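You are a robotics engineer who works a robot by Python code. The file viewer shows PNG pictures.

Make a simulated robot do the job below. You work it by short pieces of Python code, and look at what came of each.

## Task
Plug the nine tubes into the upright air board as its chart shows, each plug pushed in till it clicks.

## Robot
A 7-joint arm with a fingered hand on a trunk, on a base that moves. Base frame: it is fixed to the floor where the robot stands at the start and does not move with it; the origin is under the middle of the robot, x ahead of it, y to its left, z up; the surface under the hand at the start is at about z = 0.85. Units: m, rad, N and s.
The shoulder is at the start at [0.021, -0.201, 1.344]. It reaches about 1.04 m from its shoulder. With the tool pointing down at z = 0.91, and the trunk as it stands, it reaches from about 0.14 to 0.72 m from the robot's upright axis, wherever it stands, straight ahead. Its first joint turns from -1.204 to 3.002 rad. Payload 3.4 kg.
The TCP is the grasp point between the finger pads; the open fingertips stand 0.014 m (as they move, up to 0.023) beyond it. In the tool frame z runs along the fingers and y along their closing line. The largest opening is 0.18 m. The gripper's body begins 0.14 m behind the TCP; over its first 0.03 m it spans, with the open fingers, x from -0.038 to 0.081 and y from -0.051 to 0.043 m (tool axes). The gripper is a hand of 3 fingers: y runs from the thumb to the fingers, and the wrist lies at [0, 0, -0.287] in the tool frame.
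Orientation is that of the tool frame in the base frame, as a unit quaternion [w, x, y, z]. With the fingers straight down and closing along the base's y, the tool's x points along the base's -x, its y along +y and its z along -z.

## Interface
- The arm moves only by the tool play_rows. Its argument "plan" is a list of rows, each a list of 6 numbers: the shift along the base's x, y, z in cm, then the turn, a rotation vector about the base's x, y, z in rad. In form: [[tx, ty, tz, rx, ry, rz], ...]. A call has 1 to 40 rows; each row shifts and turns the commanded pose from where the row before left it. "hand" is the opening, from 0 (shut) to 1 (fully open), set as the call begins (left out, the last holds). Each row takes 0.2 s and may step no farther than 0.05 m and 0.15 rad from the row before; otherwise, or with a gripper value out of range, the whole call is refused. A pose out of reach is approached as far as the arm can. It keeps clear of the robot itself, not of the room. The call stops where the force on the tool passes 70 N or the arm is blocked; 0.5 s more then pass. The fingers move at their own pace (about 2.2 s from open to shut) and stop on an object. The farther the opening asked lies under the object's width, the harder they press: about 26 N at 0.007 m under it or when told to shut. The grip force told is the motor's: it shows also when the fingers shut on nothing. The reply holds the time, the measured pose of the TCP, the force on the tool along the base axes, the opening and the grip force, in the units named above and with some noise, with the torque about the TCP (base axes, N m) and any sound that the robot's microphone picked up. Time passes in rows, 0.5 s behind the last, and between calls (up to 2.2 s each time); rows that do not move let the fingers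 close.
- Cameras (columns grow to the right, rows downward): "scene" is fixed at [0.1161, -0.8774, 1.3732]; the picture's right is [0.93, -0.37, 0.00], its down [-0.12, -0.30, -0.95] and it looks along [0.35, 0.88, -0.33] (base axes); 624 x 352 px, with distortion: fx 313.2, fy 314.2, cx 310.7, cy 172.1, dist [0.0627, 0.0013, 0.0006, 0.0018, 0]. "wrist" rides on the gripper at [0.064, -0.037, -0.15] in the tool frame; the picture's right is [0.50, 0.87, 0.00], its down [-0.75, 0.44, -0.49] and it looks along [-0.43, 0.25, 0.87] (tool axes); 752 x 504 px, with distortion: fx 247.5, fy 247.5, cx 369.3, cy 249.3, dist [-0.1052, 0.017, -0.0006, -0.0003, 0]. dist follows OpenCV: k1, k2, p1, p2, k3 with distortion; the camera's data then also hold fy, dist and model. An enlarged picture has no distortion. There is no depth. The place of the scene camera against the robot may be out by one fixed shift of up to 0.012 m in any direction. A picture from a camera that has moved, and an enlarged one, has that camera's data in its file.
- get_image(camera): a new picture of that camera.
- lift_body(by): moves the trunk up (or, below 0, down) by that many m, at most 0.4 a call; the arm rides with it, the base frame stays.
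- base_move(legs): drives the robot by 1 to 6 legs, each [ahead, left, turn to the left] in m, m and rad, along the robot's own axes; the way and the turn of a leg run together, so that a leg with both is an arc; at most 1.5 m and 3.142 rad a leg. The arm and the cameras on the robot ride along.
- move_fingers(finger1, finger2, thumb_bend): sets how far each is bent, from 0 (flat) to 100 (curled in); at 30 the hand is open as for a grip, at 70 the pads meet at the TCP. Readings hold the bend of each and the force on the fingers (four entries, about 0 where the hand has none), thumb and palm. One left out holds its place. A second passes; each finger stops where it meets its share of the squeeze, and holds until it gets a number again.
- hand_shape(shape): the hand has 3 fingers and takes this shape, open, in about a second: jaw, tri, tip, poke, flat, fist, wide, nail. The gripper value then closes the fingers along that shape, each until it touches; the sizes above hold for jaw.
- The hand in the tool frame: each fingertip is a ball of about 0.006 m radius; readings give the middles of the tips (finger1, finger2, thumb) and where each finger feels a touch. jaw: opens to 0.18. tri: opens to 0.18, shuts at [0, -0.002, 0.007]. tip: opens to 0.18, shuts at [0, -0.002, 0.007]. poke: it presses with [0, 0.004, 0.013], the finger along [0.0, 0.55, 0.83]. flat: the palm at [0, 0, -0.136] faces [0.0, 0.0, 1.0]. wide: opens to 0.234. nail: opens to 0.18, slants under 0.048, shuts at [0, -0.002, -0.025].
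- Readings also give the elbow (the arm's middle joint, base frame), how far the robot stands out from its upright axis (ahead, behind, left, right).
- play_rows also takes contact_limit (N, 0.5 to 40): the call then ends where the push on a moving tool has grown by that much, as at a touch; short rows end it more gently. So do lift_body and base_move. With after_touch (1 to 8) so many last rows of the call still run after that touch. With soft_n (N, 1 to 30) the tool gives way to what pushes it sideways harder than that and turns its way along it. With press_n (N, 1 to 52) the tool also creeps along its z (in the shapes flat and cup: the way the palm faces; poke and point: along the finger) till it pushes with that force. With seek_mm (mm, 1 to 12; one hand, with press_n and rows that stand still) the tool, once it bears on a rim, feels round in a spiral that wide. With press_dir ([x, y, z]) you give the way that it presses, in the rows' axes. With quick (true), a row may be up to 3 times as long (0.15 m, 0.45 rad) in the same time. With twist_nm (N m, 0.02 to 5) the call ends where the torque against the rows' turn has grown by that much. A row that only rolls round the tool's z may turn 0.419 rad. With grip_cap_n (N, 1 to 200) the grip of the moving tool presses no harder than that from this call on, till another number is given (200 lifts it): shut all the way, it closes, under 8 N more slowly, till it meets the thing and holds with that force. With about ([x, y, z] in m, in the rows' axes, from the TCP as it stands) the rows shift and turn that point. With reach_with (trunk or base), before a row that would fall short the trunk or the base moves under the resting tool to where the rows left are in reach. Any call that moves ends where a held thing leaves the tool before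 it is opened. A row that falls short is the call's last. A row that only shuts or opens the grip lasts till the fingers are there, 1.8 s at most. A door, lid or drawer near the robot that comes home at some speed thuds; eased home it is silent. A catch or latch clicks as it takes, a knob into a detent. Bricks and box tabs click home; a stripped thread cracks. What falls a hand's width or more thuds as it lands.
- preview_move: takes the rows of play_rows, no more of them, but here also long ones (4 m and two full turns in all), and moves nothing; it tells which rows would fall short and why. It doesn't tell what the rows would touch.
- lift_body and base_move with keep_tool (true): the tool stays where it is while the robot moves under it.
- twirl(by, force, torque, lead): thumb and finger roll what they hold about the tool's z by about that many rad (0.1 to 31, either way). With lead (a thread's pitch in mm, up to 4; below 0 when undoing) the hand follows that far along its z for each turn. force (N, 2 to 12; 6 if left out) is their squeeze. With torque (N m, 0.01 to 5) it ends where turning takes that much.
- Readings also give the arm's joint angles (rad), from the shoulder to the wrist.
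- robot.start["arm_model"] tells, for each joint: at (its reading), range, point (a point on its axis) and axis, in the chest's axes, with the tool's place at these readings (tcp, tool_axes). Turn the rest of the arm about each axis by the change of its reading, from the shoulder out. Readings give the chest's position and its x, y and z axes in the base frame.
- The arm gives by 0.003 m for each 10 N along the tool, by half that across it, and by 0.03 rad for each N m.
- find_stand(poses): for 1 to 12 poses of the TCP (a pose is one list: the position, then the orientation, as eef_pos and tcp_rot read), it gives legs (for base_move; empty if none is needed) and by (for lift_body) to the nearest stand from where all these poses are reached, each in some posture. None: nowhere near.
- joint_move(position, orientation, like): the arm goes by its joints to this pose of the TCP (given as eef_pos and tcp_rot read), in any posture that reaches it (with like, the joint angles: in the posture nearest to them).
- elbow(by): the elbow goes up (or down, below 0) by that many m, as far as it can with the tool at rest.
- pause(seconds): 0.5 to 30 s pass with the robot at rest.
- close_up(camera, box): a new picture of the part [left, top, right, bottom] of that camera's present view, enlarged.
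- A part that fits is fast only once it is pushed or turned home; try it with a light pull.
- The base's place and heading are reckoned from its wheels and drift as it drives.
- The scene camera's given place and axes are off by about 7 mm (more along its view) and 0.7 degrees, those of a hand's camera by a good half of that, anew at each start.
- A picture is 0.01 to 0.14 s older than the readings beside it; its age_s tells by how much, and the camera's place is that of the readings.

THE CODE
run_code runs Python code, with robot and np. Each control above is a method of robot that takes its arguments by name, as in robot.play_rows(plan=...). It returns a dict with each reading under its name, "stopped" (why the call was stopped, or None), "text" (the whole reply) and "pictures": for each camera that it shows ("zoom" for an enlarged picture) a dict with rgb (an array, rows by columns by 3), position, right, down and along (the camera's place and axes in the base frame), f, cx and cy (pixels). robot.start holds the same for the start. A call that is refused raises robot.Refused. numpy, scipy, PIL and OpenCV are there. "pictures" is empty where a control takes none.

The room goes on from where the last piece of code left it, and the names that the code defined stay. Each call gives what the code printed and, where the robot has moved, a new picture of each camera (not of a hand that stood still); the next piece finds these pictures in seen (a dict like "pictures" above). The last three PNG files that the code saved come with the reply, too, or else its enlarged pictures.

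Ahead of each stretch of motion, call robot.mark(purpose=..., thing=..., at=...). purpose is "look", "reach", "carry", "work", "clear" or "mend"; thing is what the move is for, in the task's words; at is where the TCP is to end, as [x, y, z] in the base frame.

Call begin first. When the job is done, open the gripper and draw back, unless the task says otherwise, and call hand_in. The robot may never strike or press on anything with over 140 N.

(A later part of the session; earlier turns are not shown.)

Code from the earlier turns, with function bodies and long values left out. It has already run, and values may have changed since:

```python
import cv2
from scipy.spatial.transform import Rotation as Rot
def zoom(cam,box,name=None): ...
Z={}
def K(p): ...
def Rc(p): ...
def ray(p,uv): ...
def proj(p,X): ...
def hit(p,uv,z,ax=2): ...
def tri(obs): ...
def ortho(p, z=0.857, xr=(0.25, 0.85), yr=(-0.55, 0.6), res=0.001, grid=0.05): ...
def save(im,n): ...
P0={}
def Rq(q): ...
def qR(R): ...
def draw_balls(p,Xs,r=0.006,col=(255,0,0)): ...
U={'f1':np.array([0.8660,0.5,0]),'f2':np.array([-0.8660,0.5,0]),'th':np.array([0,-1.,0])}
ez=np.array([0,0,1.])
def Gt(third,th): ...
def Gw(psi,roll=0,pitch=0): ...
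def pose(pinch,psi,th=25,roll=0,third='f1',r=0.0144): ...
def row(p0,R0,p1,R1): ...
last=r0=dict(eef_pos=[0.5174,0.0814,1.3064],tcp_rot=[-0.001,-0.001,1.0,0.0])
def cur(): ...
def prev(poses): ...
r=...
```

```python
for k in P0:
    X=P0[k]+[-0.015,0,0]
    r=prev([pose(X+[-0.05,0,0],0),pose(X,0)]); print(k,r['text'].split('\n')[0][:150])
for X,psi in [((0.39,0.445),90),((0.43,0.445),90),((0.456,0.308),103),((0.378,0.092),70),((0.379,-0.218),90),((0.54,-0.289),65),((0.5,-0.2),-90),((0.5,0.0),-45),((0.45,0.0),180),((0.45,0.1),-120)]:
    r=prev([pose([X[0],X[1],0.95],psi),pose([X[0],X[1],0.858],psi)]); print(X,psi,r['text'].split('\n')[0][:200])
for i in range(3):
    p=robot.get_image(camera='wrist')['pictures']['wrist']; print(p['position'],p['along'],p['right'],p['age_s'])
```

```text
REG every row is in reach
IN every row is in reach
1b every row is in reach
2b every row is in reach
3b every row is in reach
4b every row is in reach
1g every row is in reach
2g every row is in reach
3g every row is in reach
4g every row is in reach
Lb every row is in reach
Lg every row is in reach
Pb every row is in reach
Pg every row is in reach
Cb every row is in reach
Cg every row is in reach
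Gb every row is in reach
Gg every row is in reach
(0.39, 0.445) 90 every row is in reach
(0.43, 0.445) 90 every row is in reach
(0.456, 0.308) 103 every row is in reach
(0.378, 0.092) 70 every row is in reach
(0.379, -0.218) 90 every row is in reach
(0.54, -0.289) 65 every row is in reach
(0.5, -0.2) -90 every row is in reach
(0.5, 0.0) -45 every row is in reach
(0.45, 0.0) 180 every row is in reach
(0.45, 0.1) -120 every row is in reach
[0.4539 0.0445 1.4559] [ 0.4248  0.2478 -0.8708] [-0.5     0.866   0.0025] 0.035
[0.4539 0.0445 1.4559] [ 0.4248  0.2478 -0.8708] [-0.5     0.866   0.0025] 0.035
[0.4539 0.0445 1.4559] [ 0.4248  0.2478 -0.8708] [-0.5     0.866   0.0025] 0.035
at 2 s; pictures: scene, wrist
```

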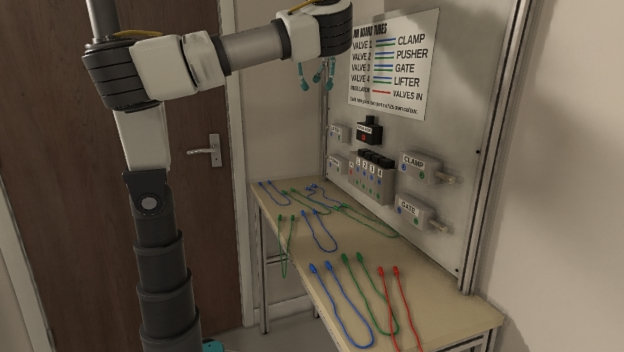

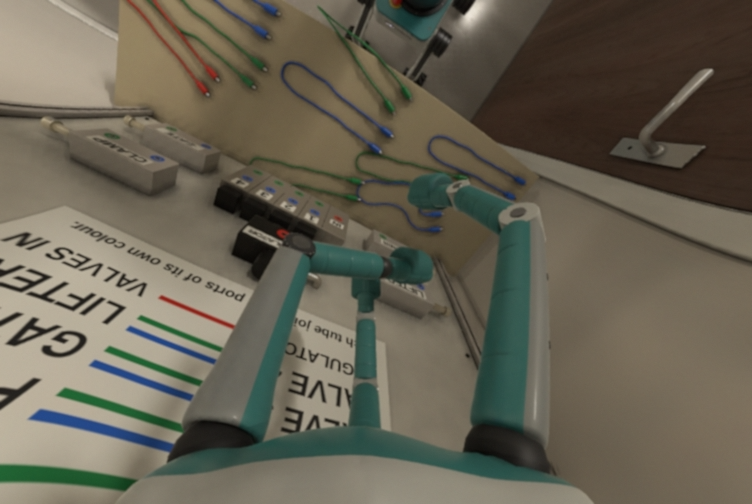

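```python
from scipy.optimize import least_squares
SZ={'wrist':(752,504),'scene':(624,352)}
CAL={'wrist':np.zeros(6),'scene':np.zeros(6)}   # rotvec, shift in the camera's own axes
def fix(p,cam,cal=None):
    c=CAL[cam] if cal is None else cal
    R=Rc(p); q=dict(p); Rn=Rot.from_rotvec(c[:3]).as_matrix()@R
    q['position']=np.array(p['position'])+R.T@c[3:]; q['right'],q['down'],q['along']=Rn; return q
def full(cam): return robot.get_image(camera=cam)['pictures'][cam]
def zat(cam,X,half,F=None):
    F=F if F is not None else full(cam); q=fix(F,cam)
    uv=proj(q,X)[0]; W,H=SZ[cam]
    if not(8<uv[0]<W-8 and 8<uv[1]<H-8): return None
    d=np.linalg.norm(np.array(X)-q['position']); h=max(half/d*F['f'],H/12); w=h*W/H
    b=[max(0,uv[0]-w),max(0,uv[1]-h),min(W,uv[0]+w),min(H,uv[1]+h)]
    return zoom(cam,np.round(b))
def chroma(im,c):
    f=im.astype(np.float32)+4; R,G,B=f[...,0],f[...,1],f[...,2]; S=R+G+B
    return {'r':(R-np.maximum(G,B))/S,'g':(G-np.maximum(R,B))/S,'b':(B-np.maximum(R,G))/S}[c]
def pcol(k): return 'r' if k in('REG','IN') else k[-1]
def rect(p,C,e1,e2,half,res):
    t=np.arange(-half,half,res)+res/2; A,B=np.meshgrid(t,t)
    Pw=np.array(C)+A.reshape(-1,1)*e1+B.reshape(-1,1)*e2
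    uv=proj(p,Pw).astype(np.float32)
    return cv2.remap(p['rgb'],uv[:,0].reshape(A.shape),uv[:,1].reshape(A.shape),cv2.INTER_LINEAR)
def find_port(p,cam,k,X,half=0.024,res=0.0001,rr=None):
    q=fix(p,cam); e1=np.array([0,-1.,0]);e2=np.array([0,0,-1.])
    im=rect(q,X,e1,e2,half,res); c=pcol(k)
    f=cv2.GaussianBlur(im.astype(np.float32),(0,0),1.5)
    lin={'r':f[...,0]-(f[...,1]+f[...,2])*0.55,'g':f[...,1]-f[...,0]*0.7-f[...,2]*0.3,'b':f[...,2]-f[...,0]*0.8-f[...,1]*0.1}[c]
    m=chroma(cv2.GaussianBlur(im,(0,0),2),c)>0.07
    if m.sum()<1500: return None,im
    th=(np.median(lin[m])+np.median(lin[~m]))/2
    m=(lin>th).astype(np.uint8)
    cs,_=cv2.findContours(m,cv2.RETR_EXTERNAL,cv2.CHAIN_APPROX_NONE)
    pts=max(cs,key=cv2.contourArea)[:,0,:].astype(float)
    n=im.shape[0]; rng=np.random.default_rng(0); best=None
    for it in range(400):
        a=pts[rng.choice(len(pts),3,replace=False)]
        A=2*(a[1:]-a[0]); 
        if abs(np.linalg.det(A))<1e-6: continue
        cc=np.linalg.solve(A,(a[1:]**2).sum(1)-(a[0]**2).sum()); r_=np.linalg.norm(a[0]-cc)
        if not 0.0085<r_*res<0.0115: continue
        inl=np.abs(np.linalg.norm(pts-cc,axis=1)-r_)<2.0
        if best is None or inl.sum()>best[0].sum(): best=(inl,cc,r_)
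    if best is None: return None,im
    inl,cc,r_=best
    for it in range(2):
        o=least_squares(lambda z:np.linalg.norm(pts[inl]-z[:2],axis=1)-z[2],[*cc,r_]).x; cc,r_=o[:2],o[2]
        inl=np.abs(np.linalg.norm(pts-cc,axis=1)-r_)<3
    ang=np.arctan2(*(pts[inl]-cc).T); cov=len(set(np.floor(ang/np.pi*18).astype(int)))/36
    C=np.array(X)+((cc[0]+0.5)*res-half)*e1+((cc[1]+0.5)*res-half)*e2
    im=im.copy(); cv2.circle(im,(int(cc[0]),int(cc[1])),int(r_),(255,255,0),1); cv2.putText(im,k,(5,40),0,1.3,(255,255,255),2)
    return dict(k=k,cam=cam,p={a:b for a,b in p.items() if a!='rgb'},uv=proj(q,C)[0],C=C,r=r_*res,cov=cov),im
PORT={k:v.copy() for k,v in P0.items()}
OBS=[]
def sheet(ims,n=6,sz=200):
    ims=[cv2.resize(i,(sz,sz),interpolation=cv2.INTER_AREA) for i in ims]
    while len(ims)%n: ims.append(np.zeros((sz,sz,3),np.uint8))
    return np.vstack([np.hstack(ims[i:i+n]) for i in range(0,len(ims),n)])
def scan(cam,keys=None,tag=0,add=True,pr=True):
    F=full(cam); ims=[]; out={}
    for k in (keys or PORT):
        p=zat(cam,PORT[k],0.024,F)
        if p is None: continue
        o,im=find_port(p,cam,k,PORT[k]); ims.append(im)
        if o is not None and o['cov']>0.8:
            o['tag']=tag; out[k]=o
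            if add: OBS.append(o)
            if pr: print(k,np.round((o['C']-PORT[k])*1000,1),round(o['r']*1000,2),round(o['cov'],2))
    return out,(sheet(ims) if ims else None)
o,im=scan('wrist',tag=0); save(im,'a.png')
o,im=scan('scene',tag=-1); save(im,'b.png')
```

```text
IN [ 0.   2.7 -6.1] 9.63 1.0
1b [ 0.   2.1 -5.7] 9.45 1.0
2b [ 0.   1.4 -6. ] 9.43 1.0
3b [ 0.   1.1 -6. ] 9.43 1.0
4b [ 0.   1.2 -5.8] 9.42 1.0
1g [ 0.   1.9 -5.8] 9.39 1.0
2g [ 0.   1.9 -5.7] 9.39 1.0
3g [ 0.   1.4 -5.6] 9.38 1.0
4g [ 0.   1.  -5.6] 9.39 1.0
Pg [ 0.   3.5 -6. ] 9.32 1.0
Cb [ 0.   0.3 -5.3] 9.32 1.0
Cg [ 0.  -0.1 -5.5] 9.23 1.0
Gb [ 0.  -0.2 -5.1] 9.39 1.0
Gg [ 0.   0.1 -4.8] 9.27 1.0
REG [ 0.  -6.4  3.4] 10.06 0.86
IN [ 0.  -6.7  3.6] 9.98 0.83
1b [ 0.  -6.8  3.8] 9.53 1.0
2b [ 0.  -6.4  3.7] 9.49 1.0
3b [ 0.  -5.9  3.5] 9.46 1.0
4b [ 0.  -5.4  3.3] 9.41 1.0
1g [ 0.  -6.5  3.2] 9.47 1.0
2g [ 0.  -6.1  3.5] 9.44 1.0
3g [ 0.  -5.6  3.4] 9.4 1.0
4g [ 0.  -5.2  3.3] 9.39 1.0
Lb [ 0.  -9.1  3.4] 9.66 0.86
Lg [ 0.  -8.6  3.3] 9.38 1.0
Cb [ 0.  -4.5  3.6] 9.32 1.0
Cg [ 0.  -3.8  3.6] 9.25 1.0
Gb [ 0.  -4.9  3.7] 9.33 1.0
Gg [ 0.  -4.   3.7] 9.28 1.0
at 2 s; pictures: a.png, b.png
```

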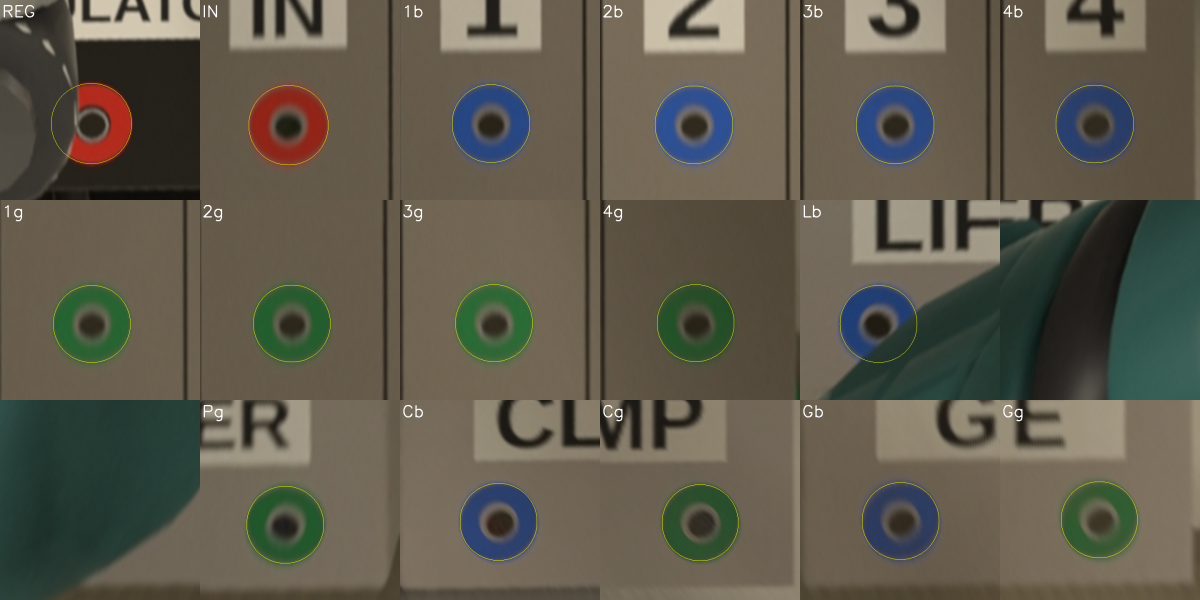

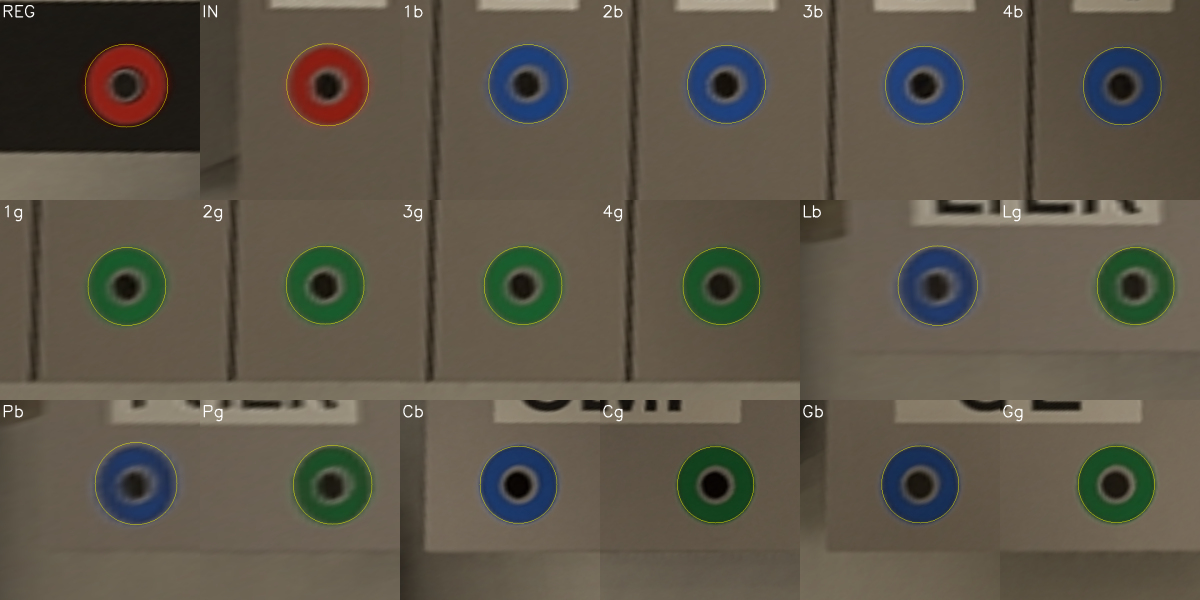

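```python
from scipy.spatial.transform import Slerp
LOG=[]
def upd(r,pr=True):
    global last
    last=r; LOG.append({k:v for k,v in r.items() if k!='pictures'})
    if pr:
        print('t',r['t'],'stop',r['stopped'],'pos',r['eef_pos'],'F',r.get('mean force',r['ft_force']),'M',r['moment'],'bend',r['bend'],'ff',r['finger forces'],'grip',r['grip_force'])
        std={'stopped','text','pictures','t','eef_pos','tcp_rot','ft_force','mean force','moment','finger_gap','grip_force','shape','bend','finger forces','fingertips','joint angles','elbow','trunk travel left (down, up)','robot x, y, heading','stands out','chest position','chest axes'}
        ex={k:v for k,v in r.items() if k not in std}
        if ex: print('   extra',ex)
    return r
def path_rows(poses,step=0.04,rstep=0.13,ease=True,start=None,smooth=True):
    p,R=start if start is not None else cur()
    Ps=[p]+[q[0] for q in poses]; Rs=[R]+[q[1] for q in poses]
    L=[0]
    for i in range(1,len(Ps)):
        L.append(L[-1]+max(np.linalg.norm(Ps[i]-Ps[i-1])/step,np.linalg.norm(Rot.from_matrix(Rs[i]@Rs[i-1].T).as_rotvec())/rstep,1e-3))
    L=np.array(L); T=L[-1]
    n=max(1,int(np.ceil(T)))
    if ease and T>1.5:
        n=int(np.ceil(T+1.2)); v=np.ones(n); v[0]=0.5; v[-1]=0.35
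        if n>4: v[-2]=0.75
        while T*v.max()/v.sum()>1.0: v=np.insert(v,1,1.0)
    else: v=np.ones(n)
    ss=np.clip(np.cumsum(v)/v.sum()*T,0,T)
    sl=Slerp(L,Rot.from_matrix(Rs)); Pa=np.array(Ps)
    rows=[];pp,RR=p,R
    for s_ in ss:
        p1=np.array([np.interp(s_,L,Pa[:,j]) for j in range(3)]); R1=sl(s_).as_matrix()
        rows.append(row(pp,RR,p1,R1)); pp,RR=p1,R1
    return rows
def go(poses,step=0.04,rstep=0.13,still=0,**kw):
    rows=path_rows(poses,step,rstep)+[[0.]*6]*still
    while rows:
        r=upd(robot.play_rows(plan=rows[:40],**kw)); rows=rows[40:]
        if r['stopped']: break
    p,R=cur(); print('   err mm',np.round((p-poses[-1][0])*1000,1),'deg',np.round(np.degrees(Rot.from_matrix(R@poses[-1][1].T).as_rotvec()),2),'q',r['joint angles'])
    return r
def fing(**k): return upd(robot.move_fingers(**k))
def mid(a,b,t):
    return a[0]+(b[0]-a[0])*t, Slerp([0,1],Rot.from_matrix([a[1],b[1]]))(t).as_matrix()
hov=pose([0.519,-0.215,0.905],78)
robot.mark(purpose='reach',thing='plug of a green tube',at=[0.519,-0.215,0.858])
fing(thumb_bend=60,finger2=60)
go([mid(cur(),hov,0.55)])
fing(finger1=90,thumb_bend=63,finger2=63); print(last['fingertips'])
o,im=scan('wrist',tag=1); save(im,'a.png')
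```

```text
t 3.6 stop None pos [0.5174, 0.0813, 1.3064] F [-0.1, 0.16, 0.02] M [0.03, -0.02, -0.01] bend [55.0, 60.0, 64.0] ff [0.0, 0.0, 0.0, 0.1, 0.1, 0.0] grip 0.1
t 6.0 stop None pos [0.5183, -0.0807, 1.0895] F [-0.4, 0.1, 1.2] M [0.03, -0.01, -0.01] bend [55.0, 60.0, 60.0] ff [0.1, 0.0, 0.1, 0.1, 0.0, 0.0] grip 0.0
   extra {"joints allow a turn about the tool's z of": [2.618, -3.316]}
   err mm [-0.4 -1.  -1.3] deg [-0.14  0.15 -0.24] q [1.546, 0.785, -1.447, 2.035, 1.696, -1.447, 0.365]
t 7.3 stop None pos [0.5182, -0.0803, 1.0894] F [0.06, -0.18, -0.01] M [-0.01, -0.01, 0.0] bend [84.0, 63.0, 63.0] ff [0.0, 0.0, 0.0, 0.1, 0.1, 0.0] grip 0.0
[[-0.0245, -0.0152, -0.0212], [-0.0192, 0.0105, 0.0069], [0.0002, -0.0226, 0.0073]]
IN [  0.    7.4 -11.2] 9.57 0.86
2b [  0.    5.2 -10.3] 9.51 1.0
3b [  0.    4.4 -10.3] 9.5 1.0
2g [  0.    5.4 -11.1] 9.42 1.0
3g [  0.    4.5 -10.9] 9.42 1.0
Lb [ 0.  11.3 -9.9] 9.43 1.0
Lg [ 0.   9.9 -9.7] 9.37 1.0
Pb [  0.   10.8 -11.8] 9.47 1.0
Pg [  0.    9.4 -12. ] 9.37 1.0
Cb [ 0.   2.1 -8.2] 9.45 0.92
Gb [  0.    1.2 -10.2] 9.43 1.0
at 7 s; pictures: scene, wrist, a.png
```

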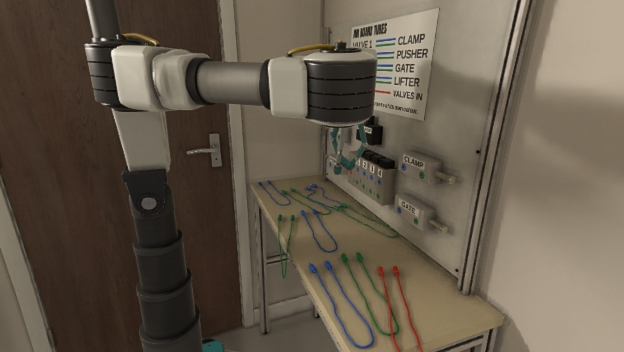

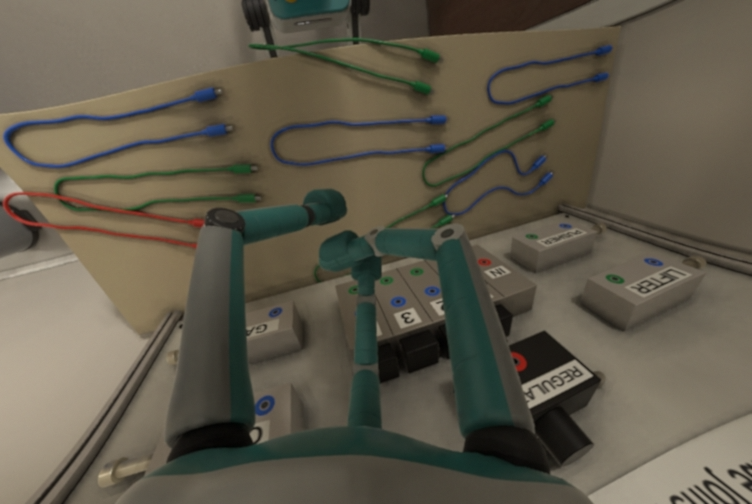

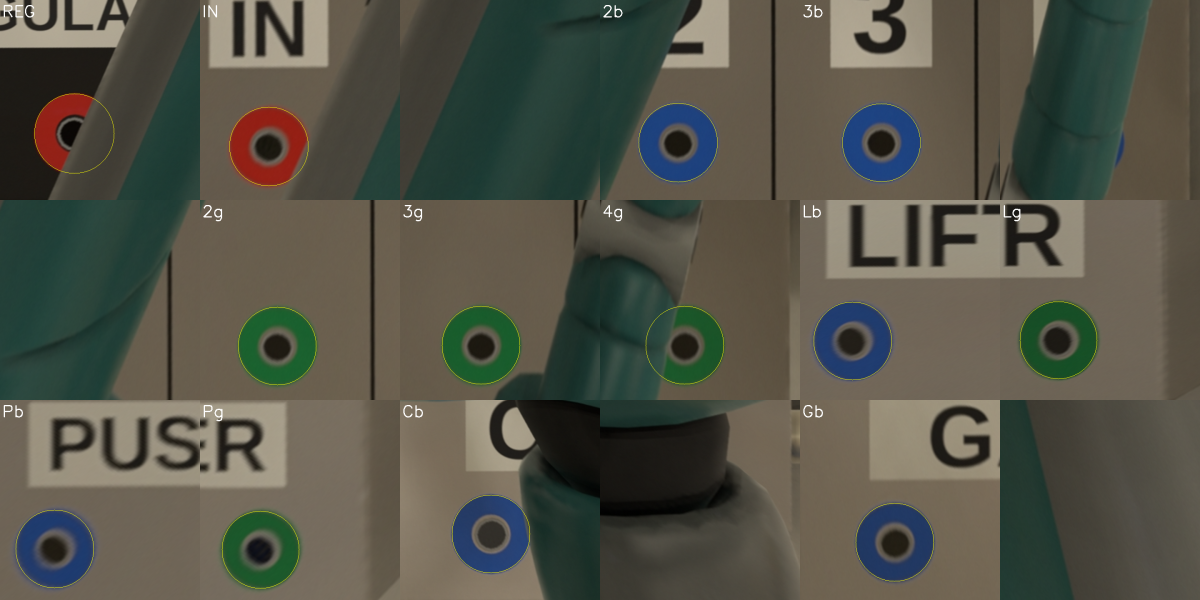

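```python
go([hov]); print(last['fingertips'],last['elbow'])
o,im=scan('wrist',tag=2); save(im,'a.png')
Z['h1']=zat('wrist',[0.519,-0.212,0.857],0.045); save(Z['h1']['rgb'],'b.png')
Z['h1s']=zat('scene',[0.519,-0.212,0.92],0.09); save(Z['h1s']['rgb'],'c.png')
```

```text
t 9.7 stop None pos [0.5191, -0.2114, 0.9146] F [-0.4, 0.1, 0.6] M [-0.04, -0.04, -0.02] bend [90.0, 63.0, 63.0] ff [0.0, 0.0, 0.0, 0.1, 0.0, 0.0] grip 0.0
   extra {"joints allow a turn about the tool's z of": [2.443, -3.491]}
   err mm [-0.6  0.1  0.2] deg [-0.11 -0.2  -0.05] q [1.185, 1.122, -1.522, 2.002, 1.504, -0.984, 0.503]
[[-0.0331, -0.0198, -0.04], [-0.0192, 0.0105, 0.0069], [0.0002, -0.0226, 0.0073]] [0.2021, -0.534, 1.2715]
3b [ 0.   9.9 -7.5] 9.57 1.0
4b [ 0.   9.  -7.5] 9.56 1.0
1g [ 0.  11.8 -9. ] 9.5 1.0
2g [ 0.  10.8 -8.7] 9.5 1.0
3g [ 0.   9.8 -8.5] 9.49 1.0
4g [ 0.   8.8 -8.4] 9.5 1.0
at 10 s; pictures: scene, wrist, a.png, b.png, c.png
```

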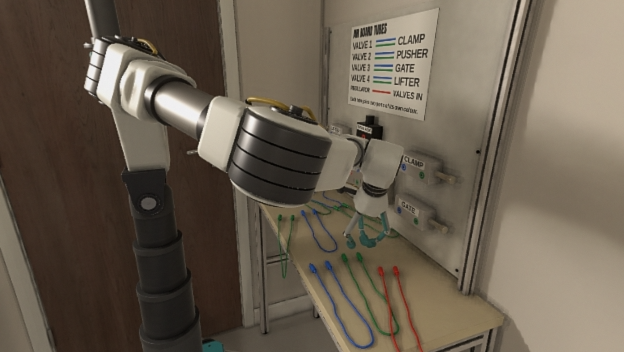

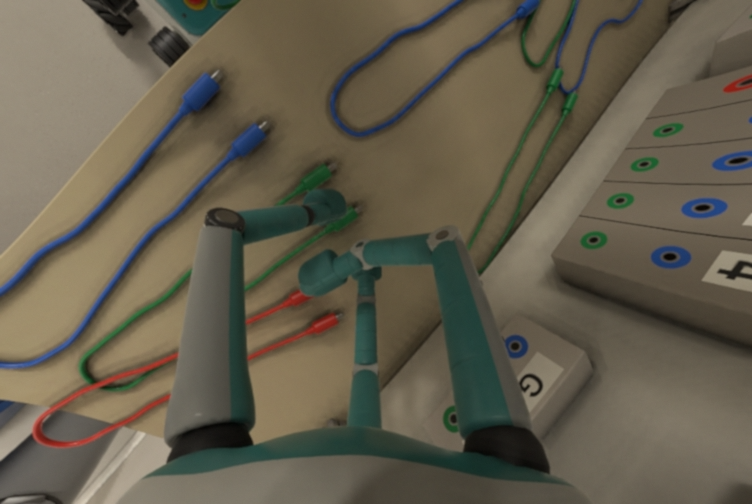

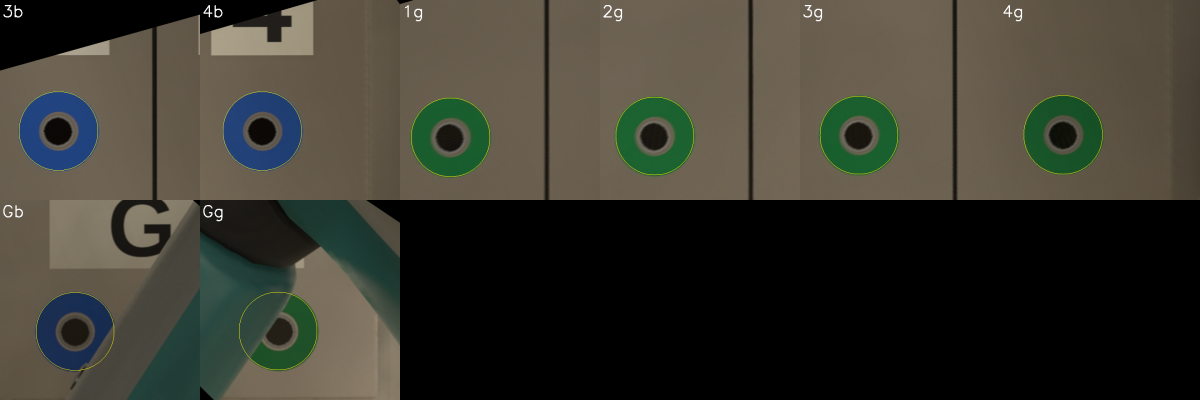

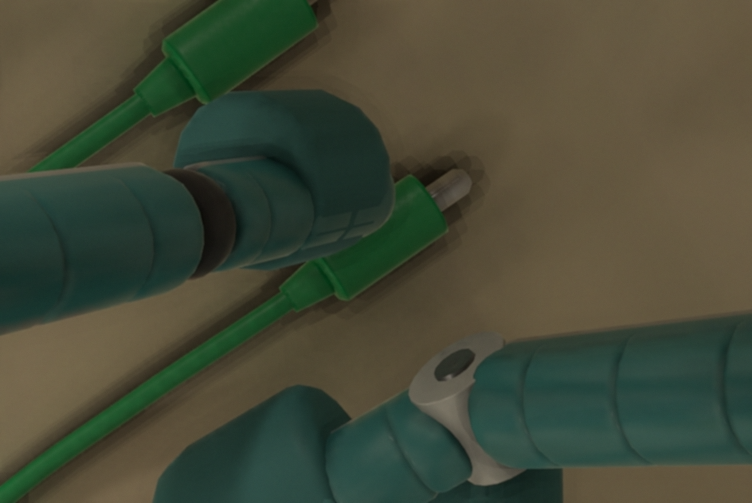

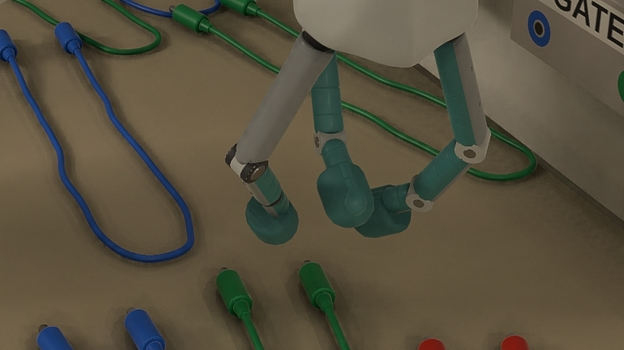

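```python
KEYS=list(PORT)
def bundle(pr=True,sv=(0.0004,0.0006),extra=None):
    global PORT
    tags=sorted({o['tag'] for o in OBS if o['cam']=='wrist'})
    pre=[]
    for o in OBS:
        p=o['p']; R=Rc(p); pre.append((R,np.array(p['position']),np.array([(o['uv'][0]-p['cx'])/p['f'],(o['uv'][1]-p['cy'])/p['f'],1.])))
    def un(z): return z[:6],z[6:12],z[12:12+54].reshape(18,3),z[66:].reshape(-1,6)
    def res(z,show=False):
        cw,cs,P,V=un(z); out=[]
        Rw=Rot.from_rotvec(cw[:3]).as_matrix(); Rs=Rot.from_rotvec(cs[:3]).as_matrix(); RV=Rot.from_rotvec(V[:,:3]).as_matrix()
        for o,(R,t,n) in zip(OBS,pre):
            X=P[KEYS.index(o['k'])]
            if o['cam']=='wrist':
                j=tags.index(o['tag']); Y=RV[j]@(Rw@(R@(X-t)-cw[3:]))-V[j,3:]
            else: Y=Rs@(R@(X-t)-cs[3:])
            e=(Y/np.linalg.norm(Y)-n/np.linalg.norm(n))*np.linalg.norm(Y)
            out.append(e/(0.00012 if o['cam']=='wrist' else 0.0002))
        if show: print('rms',np.sqrt(np.mean(np.square(out))))
        out=list(np.concatenate(out))
        out+=list(cw/np.r_[[0.007]*3,[0.004]*3])+list(cs/np.r_[[0.012]*3,[0.012]*3])+list((V/np.r_[[sv[1]]*3,[sv[0]]*3]).ravel())
        # ports on one nearly upright plane
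        A=np.c_[np.ones(18),P[:,1]]; co=np.linalg.lstsq(A,P[:,0],rcond=None)[0]; out+=list((P[:,0]-A@co)/0.0003)
        if extra: out+=extra(P,cw,cs)
        return np.array(out)
    z0=np.r_[CAL['wrist'],CAL['scene'],np.array([PORT[k] for k in KEYS]).ravel(),np.zeros(6*len(tags))]
    o=least_squares(res,z0,x_scale=0.001,loss='soft_l1',f_scale=2.0)
    cw,cs,P,V=un(o.x); CAL['wrist']=cw.copy();CAL['scene']=cs.copy()
    PORT={k:P[i].copy() for i,k in enumerate(KEYS)}
    res(o.x,True)
    sd=np.sqrt(np.diag(np.linalg.inv(o.jac.T@o.jac)))
    print('wrist',np.degrees(cw[:3]),cw[3:]*1000,'sd',np.degrees(sd[:3]),sd[3:6]*1000); print('scene',np.degrees(cs[:3]),cs[3:]*1000)
    if pr:
        print('views',np.c_[np.degrees(V[:,:3]),V[:,3:]*1000].round(2))
        for i,k in enumerate(KEYS): print(k,PORT[k],(sd[12+3*i:15+3*i]*1000).round(1))
bundle()
```

```text
rms 0.1648007060742284
wrist [ 0.1027 -0.125  -0.048 ] [ 2.9572  2.8544 -0.5335] sd [0.0838 0.1272 0.2591] [1.3205 1.3473 3.8034]
scene [-0.1941  0.1088  0.4128] [-3.4566  8.0415  6.3152]
views [[-0.    0.   -0.   -0.06 -0.05  0.18]
 [ 0.   -0.01  0.01  0.2   0.02 -0.43]
 [ 0.    0.01 -0.01 -0.1   0.05  0.2 ]]
REG [0.651  0.0203 1.1367] [2.  2.  3.6]
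IN [0.6506 0.0918 0.9932] [2.1 1.6 3.7]
1b [0.6509 0.0449 1.0172] [2.  1.6 3.7]
2b [ 0.651  -0.0001  1.0173] [2.  1.6 3.7]
3b [ 0.6512 -0.045   1.0173] [2.  1.7 3.7]
4b [ 0.6514 -0.0899  1.0172] [2.  1.7 3.7]
1g [0.6509 0.0449 0.9692] [2.  1.6 3.7]
2g [ 0.651  -0.0001  0.9692] [2.  1.6 3.7]
3g [ 0.6513 -0.045   0.9693] [2.  1.6 3.7]
4g [ 0.6514 -0.09    0.9694] [2.  1.6 3.7]
Lb [0.65   0.2708 1.0989] [2.5 2.2 3.7]
Lg [0.6504 0.1989 1.0988] [2.3 2.  3.7]
Pb [0.65   0.2708 0.9689] [2.5 1.9 3.9]
Pg [0.6503 0.1988 0.969 ] [2.3 1.6 3.8]
Cb [ 0.6518 -0.1987  1.0992] [2.1 1.8 3.6]
Cg [ 0.6521 -0.2704  1.0993] [2.3 1.9 3.7]
Gb [ 0.6518 -0.1986  0.9694] [2.2 1.8 3.7]
Gg [ 0.6521 -0.2704  0.9695] [2.3 1.9 3.7]
at 10 s; pictures: none, as the robot has not moved
```

```python
from scipy.ndimage import map_coordinates
DIM=dict(R=0.0065,L=0.024,pin=0.010,rp=0.00275)
def axis(psi,el): return np.array([np.cos(psi)*np.cos(el),np.sin(psi)*np.cos(el),np.sin(el)])
def basis(a):
    e=np.cross([0,0,1.],a); e/=np.linalg.norm(e); return e,np.cross(a,e)
TT=np.linspace(0,2*np.pi,72,endpoint=False)[:,None]
def circ(C,a,r):
    e,f=basis(a); return C+r*(np.cos(TT)*e+np.sin(TT)*f)
def hull(q,C,a,R,L):
    uv=proj(q,np.vstack([circ(C+a*L/2,a,R),circ(C-a*L/2,a,R)]))
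    idx=cv2.convexHull(uv.astype(np.float32),returnPoints=False)[:,0]; return uv[idx]
def sdist(poly,pts):
    A=poly;B=np.roll(poly,-1,0); d=B-A; n=np.stack([d[:,1],-d[:,0]],1); l=np.linalg.norm(n,axis=1); ok=l>1e-9; n=n[ok]/l[ok,None];A=A[ok]
    n*=np.sign(((A-poly.mean(0))*n).sum(1))[:,None]
    return (pts@n.T-(A*n).sum(1)).max(1)
def score(im,c):
    f=im.astype(np.float32); R,G,B=f[...,0],f[...,1],f[...,2]; S=R+G+B+15
    return {'r':(R-1.25*np.maximum(G,B))/S,'g':(G-np.maximum(R*1.0,B*1.15))/S,'b':(B-np.maximum(R,G*1.05))/S}[c]
def teal(im):
    f=im.astype(np.float32); R,G,B=f[...,0],f[...,1],f[...,2]
    return (G>1.3*R+2)&(B>1.2*R+2)&(B<1.12*G)&(B>0.72*G)
def edges(q,c,C,a,R,L,win):
    if '_s'+c not in q:
        sm=cv2.GaussianBlur(q['rgb'],(0,0),1.0); q['_s'+c]=score(sm,c); q['_t']=teal(cv2.GaussianBlur(q['rgb'],(0,0),1.5)).astype(np.float32); q['_f']=sm.astype(np.float32)
    S=q['_s'+c]; poly=hull(q,C,a,R,L); cl=np.vstack([poly,poly[:1]]); sl=np.r_[0,np.cumsum(np.linalg.norm(np.diff(cl,axis=0),axis=1))]
    s_=np.linspace(0,sl[-1],120,endpoint=False); P=np.stack([np.interp(s_,sl,cl[:,0]),np.interp(s_,sl,cl[:,1])],1)
    T=np.roll(P,-1,0)-np.roll(P,1,0); N=np.stack([T[:,1],-T[:,0]],1); N/=np.linalg.norm(N,axis=1)[:,None]; N*=np.sign(((P-P.mean(0))*N).sum(1))[:,None]
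    ppm=q['f']/((C-q['position'])@q['along']); w=max(5,win*ppm); t=np.arange(-w,w+0.1,0.5); out=[]
    H,W=S.shape
    for p_,n in zip(P,N):
        xy=p_+t[:,None]*n
        if not(6<p_[0]<W-6 and 6<p_[1]<H-6): continue
        v=map_coordinates(S,[xy[:,1],xy[:,0]],order=1,mode='nearest'); ins=v>0.09
        k=np.where(ins[:-1]&~ins[1:])[0]
        if len(k)==0: continue
        k=k[np.argmin(np.abs(t[k]))]; e=p_+t[k]*n
        o=e+np.array([3,5,8.])[:,None]*n
        if map_coordinates(q['_t'],[o[:,1],o[:,0]],order=0,mode='nearest').max()>0: continue
        tt=np.arange(-5,5.01,0.25); xy=e+tt[:,None]*n
        col=np.stack([map_coordinates(q['_f'][...,j],[xy[:,1],xy[:,0]],order=1,mode='nearest') for j in range(3)],1)
        lin=col@{'r':[1,-0.6,-0.65],'g':[-0.75,1,-0.25],'b':[-0.6,-0.15,1]}[c]
        h=(lin[:4].mean()+lin[-4:].mean())/2; kk=np.where((lin[:-1]>h)&(lin[1:]<=h))[0]
        if len(kk)==0: continue
        out.append(e+(tt[kk[np.argmin(np.abs(tt[kk]))]]+0.125)*n)
    return np.array(out).reshape(-1,2),ppm
def fit_plug(views,c,C0,psi0,el0=0,zfix=None,dims=False,prior=None,wins=(0.006,0.004,0.002,0.001,0.001)):
    qs=[fix(p,cam) for p,cam in views]
    z=np.r_[C0,np.radians([psi0,el0]),DIM['R'],DIM['L']]; z0=z.copy()
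    for win in wins:
        E=[edges(q,c,z[:3],axis(z[3],z[4]),z[5],z[6],win) for q in qs]
        def res(z):
            a=axis(z[3],z[4]); o=[]
            for q,(e,ppm) in zip(qs,E):
                if len(e): o.append(sdist(hull(q,z[:3],a,z[5],z[6]),e)/ppm/(win/6))
            return np.concatenate(o) if o else np.zeros(0)
        def pri(z):
            o=list((z[:3]-z0[:3])/0.01)+list((z[3:5]-z0[3:5])/0.3)
            o+=[(z[5]-z0[5])/(0.002 if dims else 1e-5),(z[6]-z0[6])/(0.005 if dims else 1e-5)]
            if zfix is not None: o+=[(z[2]-zfix)/2e-5,z[4]/0.002]
            if prior: o+=prior(z)
            return np.array(o)
        def rob(z):
            r_=res(z); return np.r_[np.sign(r_)*np.sqrt(np.log1p(r_**2)),pri(z)]
        o=least_squares(rob,z,x_scale=[1e-3]*3+[0.05]*2+[1e-3]*2,diff_step=None,max_nfev=30); z=o.x
    r_=res(z); a=axis(z[3],z[4]); ims=[]
    for q,(e,ppm) in zip(qs,E):
        im=np.ascontiguousarray(np.clip(q['rgb']*1.6,0,255).astype(np.uint8))
        cv2.polylines(im,[np.round(hull(q,z[:3],a,z[5],z[6])*16).astype(np.int32)],True,(255,255,0),1,cv2.LINE_AA,4)
        for x in e: cv2.circle(im,tuple(np.round(x).astype(int).tolist()),1,(255,0,255),-1)
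        im=draw_balls({**q,'rgb':im},[z[:3]+a*(z[6]/2+DIM['pin']-DIM['rp'])],DIM['rp'],(0,255,255)); ims.append(im)
    sd=np.sqrt(np.diag(np.linalg.pinv(o.jac.T@o.jac)))
    return dict(C=z[:3],psi=np.degrees(z[3]),el=np.degrees(z[4]),a=a,R=z[5],L=z[6],n=[len(e) for e,_ in E],inl=int((np.abs(r_)<1.5).sum()),sd=sd,ims=ims,tip=z[:3]+a*(z[6]/2+DIM['pin']))
def show(f,name=None):
    print('C',f['C'],'psi %.1f el %.1f R %.2f L %.2f'%(f['psi'],f['el'],f['R']*1000,f['L']*1000),'n',f['n'],'inl',f['inl'],'sd',(f['sd'][:3]*1000).round(2),np.degrees(f['sd'][3:5]).round(1))
    if name: save(np.hstack([cv2.copyMakeBorder(i,0,504-i.shape[0],0,0,0) for i in f['ims']]),name)
for X,nm in [([0.383,-0.214,0.853],'a.png'),([0.427,-0.215,0.853],'b.png')]:
    pw=zat('wrist',X,0.03)
    f=fit_plug([(pw,'wrist'),(Z['p1'],'wrist'),(Z['p3'],'scene')],'b',np.array(X),89,dims=True); show(f,nm)
```

```text
C [ 0.3802 -0.2142  0.8516] psi 90.8 el 0.5 R 6.40 L 23.90 n [105, 11, 104] inl 171 sd [0.02 0.04 0.04] [0.1 0.3]
C [ 0.4232 -0.2163  0.8537] psi 83.5 el -5.4 R 6.26 L 23.01 n [33, 97, 110] inl 139 sd [0.03 0.04 0.06] [0.2 0.3]
at 10 s; pictures: none, as the robot has not moved
```

View /workdir/runs/start0/a.png

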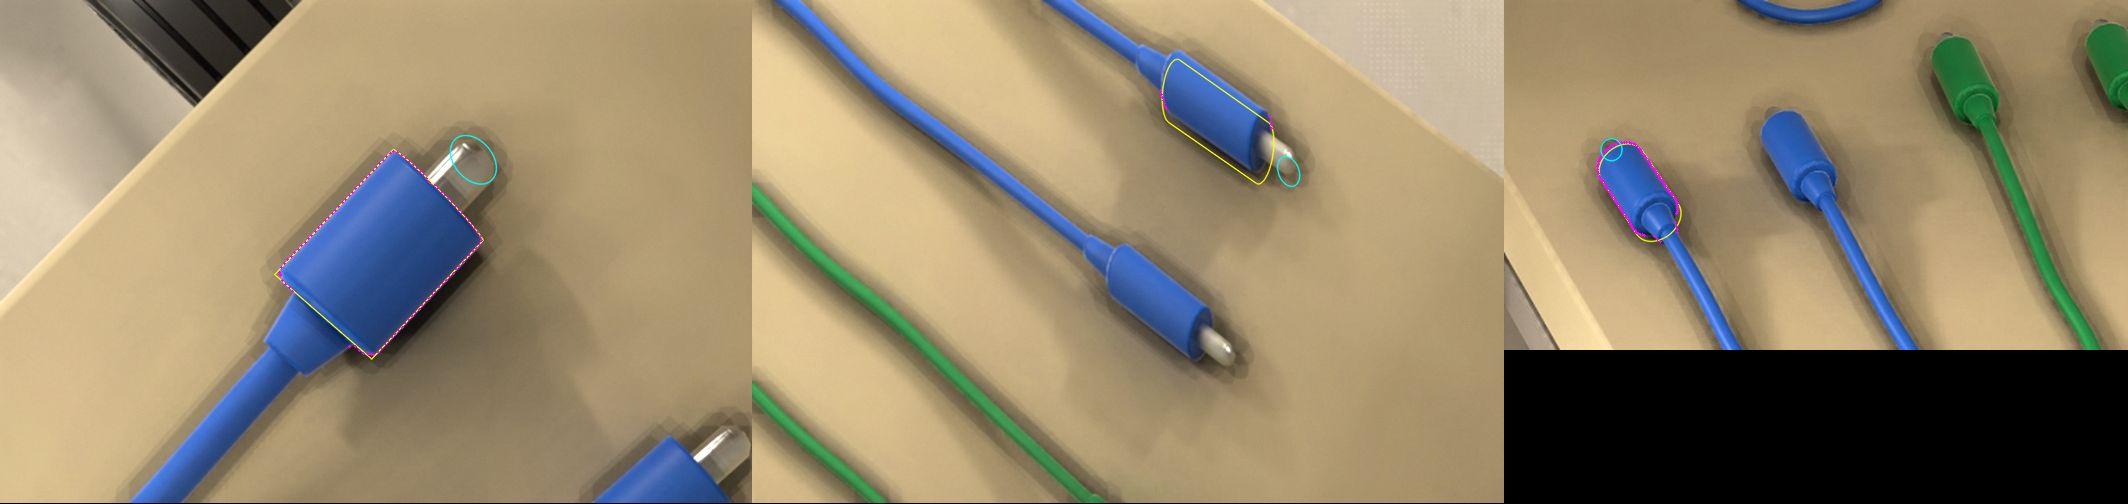

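View /workdir/runs/start0/b.png

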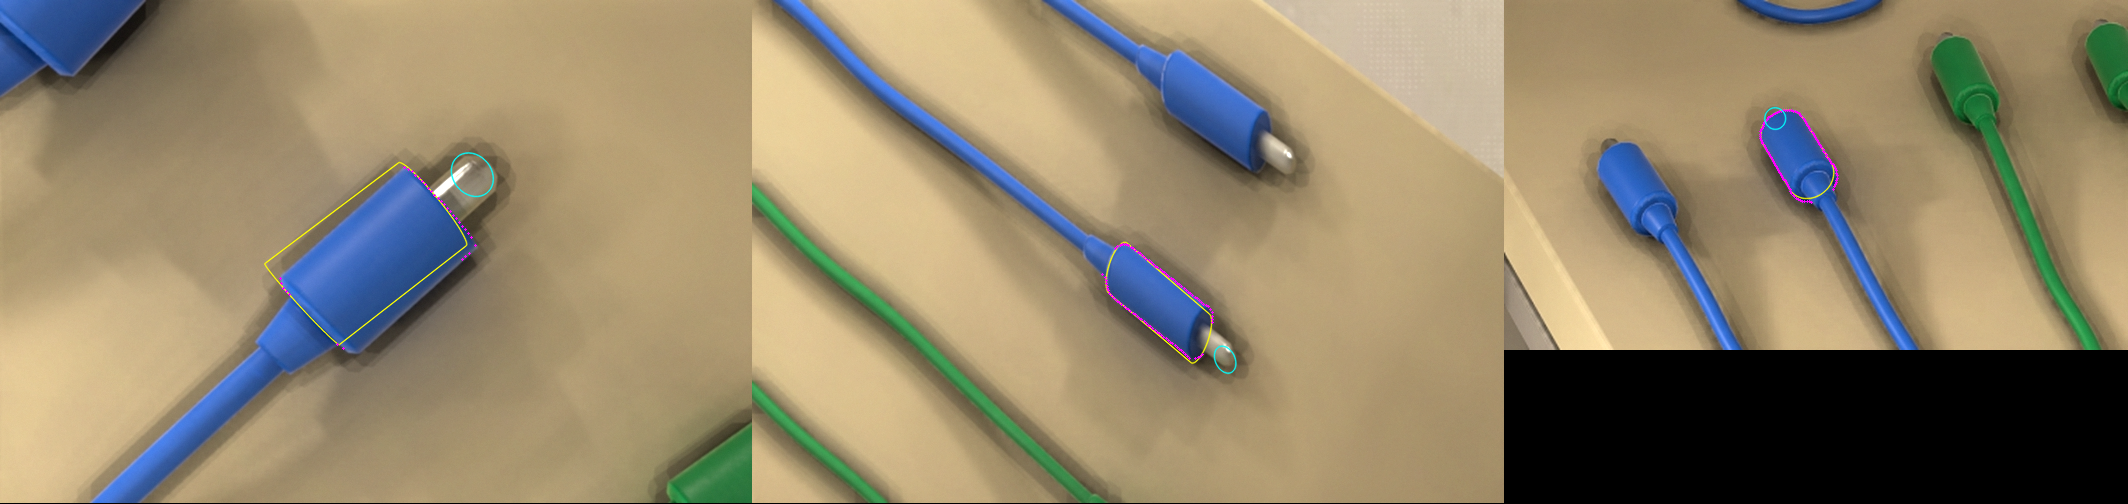

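```python
LM={}
def add_lm(name,p,cam,c,X,psi,tag,z=0.853):
    f=fit_plug([(p,cam)],c,np.array([X[0],X[1],z]),psi,zfix=z)
    print(name,cam,tag,end=' '); show(f)
    if f['inl']>50:
        OBS.append(dict(k=name,cam=cam,p={a:b for a,b in p.items() if a!='rgb'},uv=proj(fix(p,cam),f['C'])[0],tag=tag)); LM.setdefault(name,f['C'])
    return f
lm={'B1a':('b',(0.381,-0.214),90),'B1b':('b',(0.425,-0.215),88),'G1a':('g',(0.481,-0.200),80),'G1b':('g',(0.522,-0.208),78),'Ra':('r',(0.543,-0.286),66),'Rb':('r',(0.581,-0.297),64),
 'B2a':('b',(0.468,0.10),85),'B2b':('b',(0.51,0.097),85),'G3a':('g',(0.598,0.097),104),'G3b':('g',(0.64,0.106),104),'G2a':('g',(0.38,0.096),72),'G2b':('g',(0.42,0.077),70)}
Fw=full('wrist');Fs=full('scene'); ims=[]
for n,(c,X,psi) in lm.items():
    X3=[*X,0.853]
    p=zat('wrist',X3,0.03,Fw)
    if p is not None and n not in('Ra','G2a','G2b'): ims.append(add_lm(n,p,'wrist',c,X,psi,2)['ims'][0])
    if n in('B1a','B1b','G1a','G1b','Ra','Rb','B2a','B2b','G2a','G2b'):
        ims.append(add_lm(n,zat('scene',X3,0.03,Fs),'scene',c,X,psi,-1)['ims'][0])
    for zk in ['p1','p2','w1','w2']:
        uv=proj(fix(Z[zk],'wrist'),X3)[0]
        if 30<uv[0]<720 and 30<uv[1]<470:
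            ims.append(add_lm(n,Z[zk],'wrist',c,X,psi,-2)['ims'][0]); break
```

```text
B1a wrist 2 C [ 0.3807 -0.2144  0.853 ] psi 90.9 el 0.0 R 6.47 L 24.00 n [102] inl 94 sd [0.02 0.03 0.02] [0.2 0.1]
B1a scene -1 C [ 0.3796 -0.2148  0.853 ] psi 90.0 el -0.0 R 6.48 L 24.00 n [113] inl 55 sd [0.04 0.09 0.02] [0.3 0.1]
B1a wrist -2 C [ 0.3786 -0.215   0.853 ] psi 90.6 el 0.0 R 6.48 L 24.00 n [96] inl 76 sd [0.02 0.08 0.02] [0.2 0.1]
B1b wrist 2 C [ 0.4248 -0.2163  0.853 ] psi 86.2 el -0.0 R 6.48 L 24.00 n [104] inl 60 sd [0.03 0.04 0.02] [0.2 0.1]
B1b scene -1 C [ 0.4237 -0.217   0.853 ] psi 85.3 el -0.0 R 6.48 L 24.00 n [115] inl 48 sd [0.05 0.09 0.02] [0.3 0.1]
B1b wrist -2 C [ 0.4227 -0.217   0.853 ] psi 85.8 el 0.0 R 6.48 L 24.00 n [96] inl 75 sd [0.03 0.08 0.02] [0.2 0.1]
G1a wrist 2 C [ 0.4806 -0.201   0.853 ] psi 79.2 el 0.0 R 6.49 L 24.00 n [98] inl 58 sd [0.03 0.04 0.02] [0.2 0.1]
G1a scene -1 C [ 0.4798 -0.2018  0.853 ] psi 78.0 el -0.0 R 6.48 L 24.00 n [114] inl 51 sd [0.06 0.09 0.02] [0.  0.1]
G1a wrist -2 C [ 0.4788 -0.2015  0.853 ] psi 78.2 el 0.0 R 6.48 L 24.00 n [96] inl 59 sd [0.03 0.06 0.02] [0.2 0.1]
G1b wrist 2 C [ 0.5224 -0.21    0.853 ] psi 76.2 el 0.0 R 6.50 L 24.00 n [70] inl 58 sd [0.03 0.04 0.02] [0.3 0.1]
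G1b scene -1 C [ 0.5221 -0.211   0.853 ] psi 75.1 el -0.0 R 6.49 L 24.00 n [114] inl 46 sd [0.06 0.09 0.02] [0.2 0.1]
G1b wrist -2 C [ 0.521  -0.2105  0.853 ] psi 75.5 el 0.0 R 6.48 L 24.00 n [100] inl 54 sd [0.03 0.06 0.02] [0.2 0.1]
Ra scene -1 C [ 0.5419 -0.2882  0.853 ] psi 67.3 el -0.0 R 6.48 L 24.00 n [113] inl 66 sd [0.05 0.07 0.02] [0.2 0.1]
Ra wrist -2 C [ 0.5414 -0.2876  0.853 ] psi 67.2 el 0.0 R 6.48 L 24.00 n [104] inl 87 sd [0.03 0.06 0.02] [0.2 0.1]
Rb wrist 2 C [ 0.5809 -0.2984  0.853 ] psi 64.2 el 0.0 R 6.49 L 24.00 n [97] inl 83 sd [0.04 0.04 0.02] [0.3 0.1]
Rb scene -1 C [ 0.5798 -0.3001  0.853 ] psi 64.3 el -0.0 R 6.48 L 24.00 n [113] inl 71 sd [0.05 0.07 0.02] [0.2 0.1]
Rb wrist -2 C [ 0.5795 -0.2992  0.853 ] psi 64.1 el 0.0 R 6.48 L 24.00 n [103] inl 87 sd [0.03 0.06 0.02] [0.2 0.1]
B2a scene -1 C [0.4667 0.102  0.853 ] psi 82.5 el -0.1 R 6.49 L 24.00 n [115] inl 48 sd [0.05 0.13 0.02] [0.3 0.1]
B2a wrist -2 C [0.465  0.1028 0.853 ] psi 83.0 el 0.0 R 6.48 L 24.00 n [110] inl 57 sd [0.03 0.05 0.02] [0.3 0.1]
B2b scene -1 C [0.5103 0.0977 0.853 ] psi 82.2 el -0.1 R 6.49 L 24.00 n [111] inl 41 sd [0.06 0.14 0.02] [0.3 0.1]
B2b wrist -2 C [0.5089 0.0982 0.853 ] psi 84.4 el 0.0 R 6.49 L 24.00 n [110] inl 52 sd [0.03 0.04 0.02] [0.3 0.1]
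G3a wrist 2 C [0.5999 0.0968 0.853 ] psi 106.0 el -0.0 R 6.49 L 24.00 n [110] inl 53 sd [0.04 0.08 0.02] [0.3 0.1]
G3a wrist -2 C [0.5984 0.097  0.853 ] psi 106.2 el 0.0 R 6.49 L 24.00 n [105] inl 53 sd [0.04 0.05 0.02] [0.3 0.1]
G3b wrist 2 C [0.6411 0.1085 0.853 ] psi 106.4 el -0.0 R 6.49 L 24.00 n [107] inl 53 sd [0.05 0.07 0.02] [0.4 0.1]
G3b wrist -2 C [0.6392 0.1091 0.853 ] psi 104.9 el 0.0 R 6.49 L 24.00 n [106] inl 48 sd [0.04 0.05 0.02] [0.3 0.1]
G2a scene -1 C [0.3767 0.0971 0.853 ] psi 68.8 el -0.1 R 6.49 L 24.00 n [115] inl 36 sd [0.09 0.03 0.02] [0.5 0.1]
G2a wrist -2 C [0.3757 0.0982 0.853 ] psi 66.9 el 0.0 R 6.48 L 24.00 n [110] inl 65 sd [0.03 0.04 0.02] [0.3 0.1]
G2b scene -1 C [0.4177 0.0791 0.853 ] psi 66.3 el -0.1 R 6.49 L 24.00 n [115] inl 54 sd [0.06 0.1  0.02] [0.2 0.1]
G2b wrist -2 C [0.4164 0.0807 0.853 ] psi 65.6 el -0.0 R 6.48 L 24.00 n [112] inl 62 sd [0.03 0.04 0.02] [0.3 0.1]
at 10 s; pictures: 158_zoom.png, 159_zoom.png, 160_zoom.png
```

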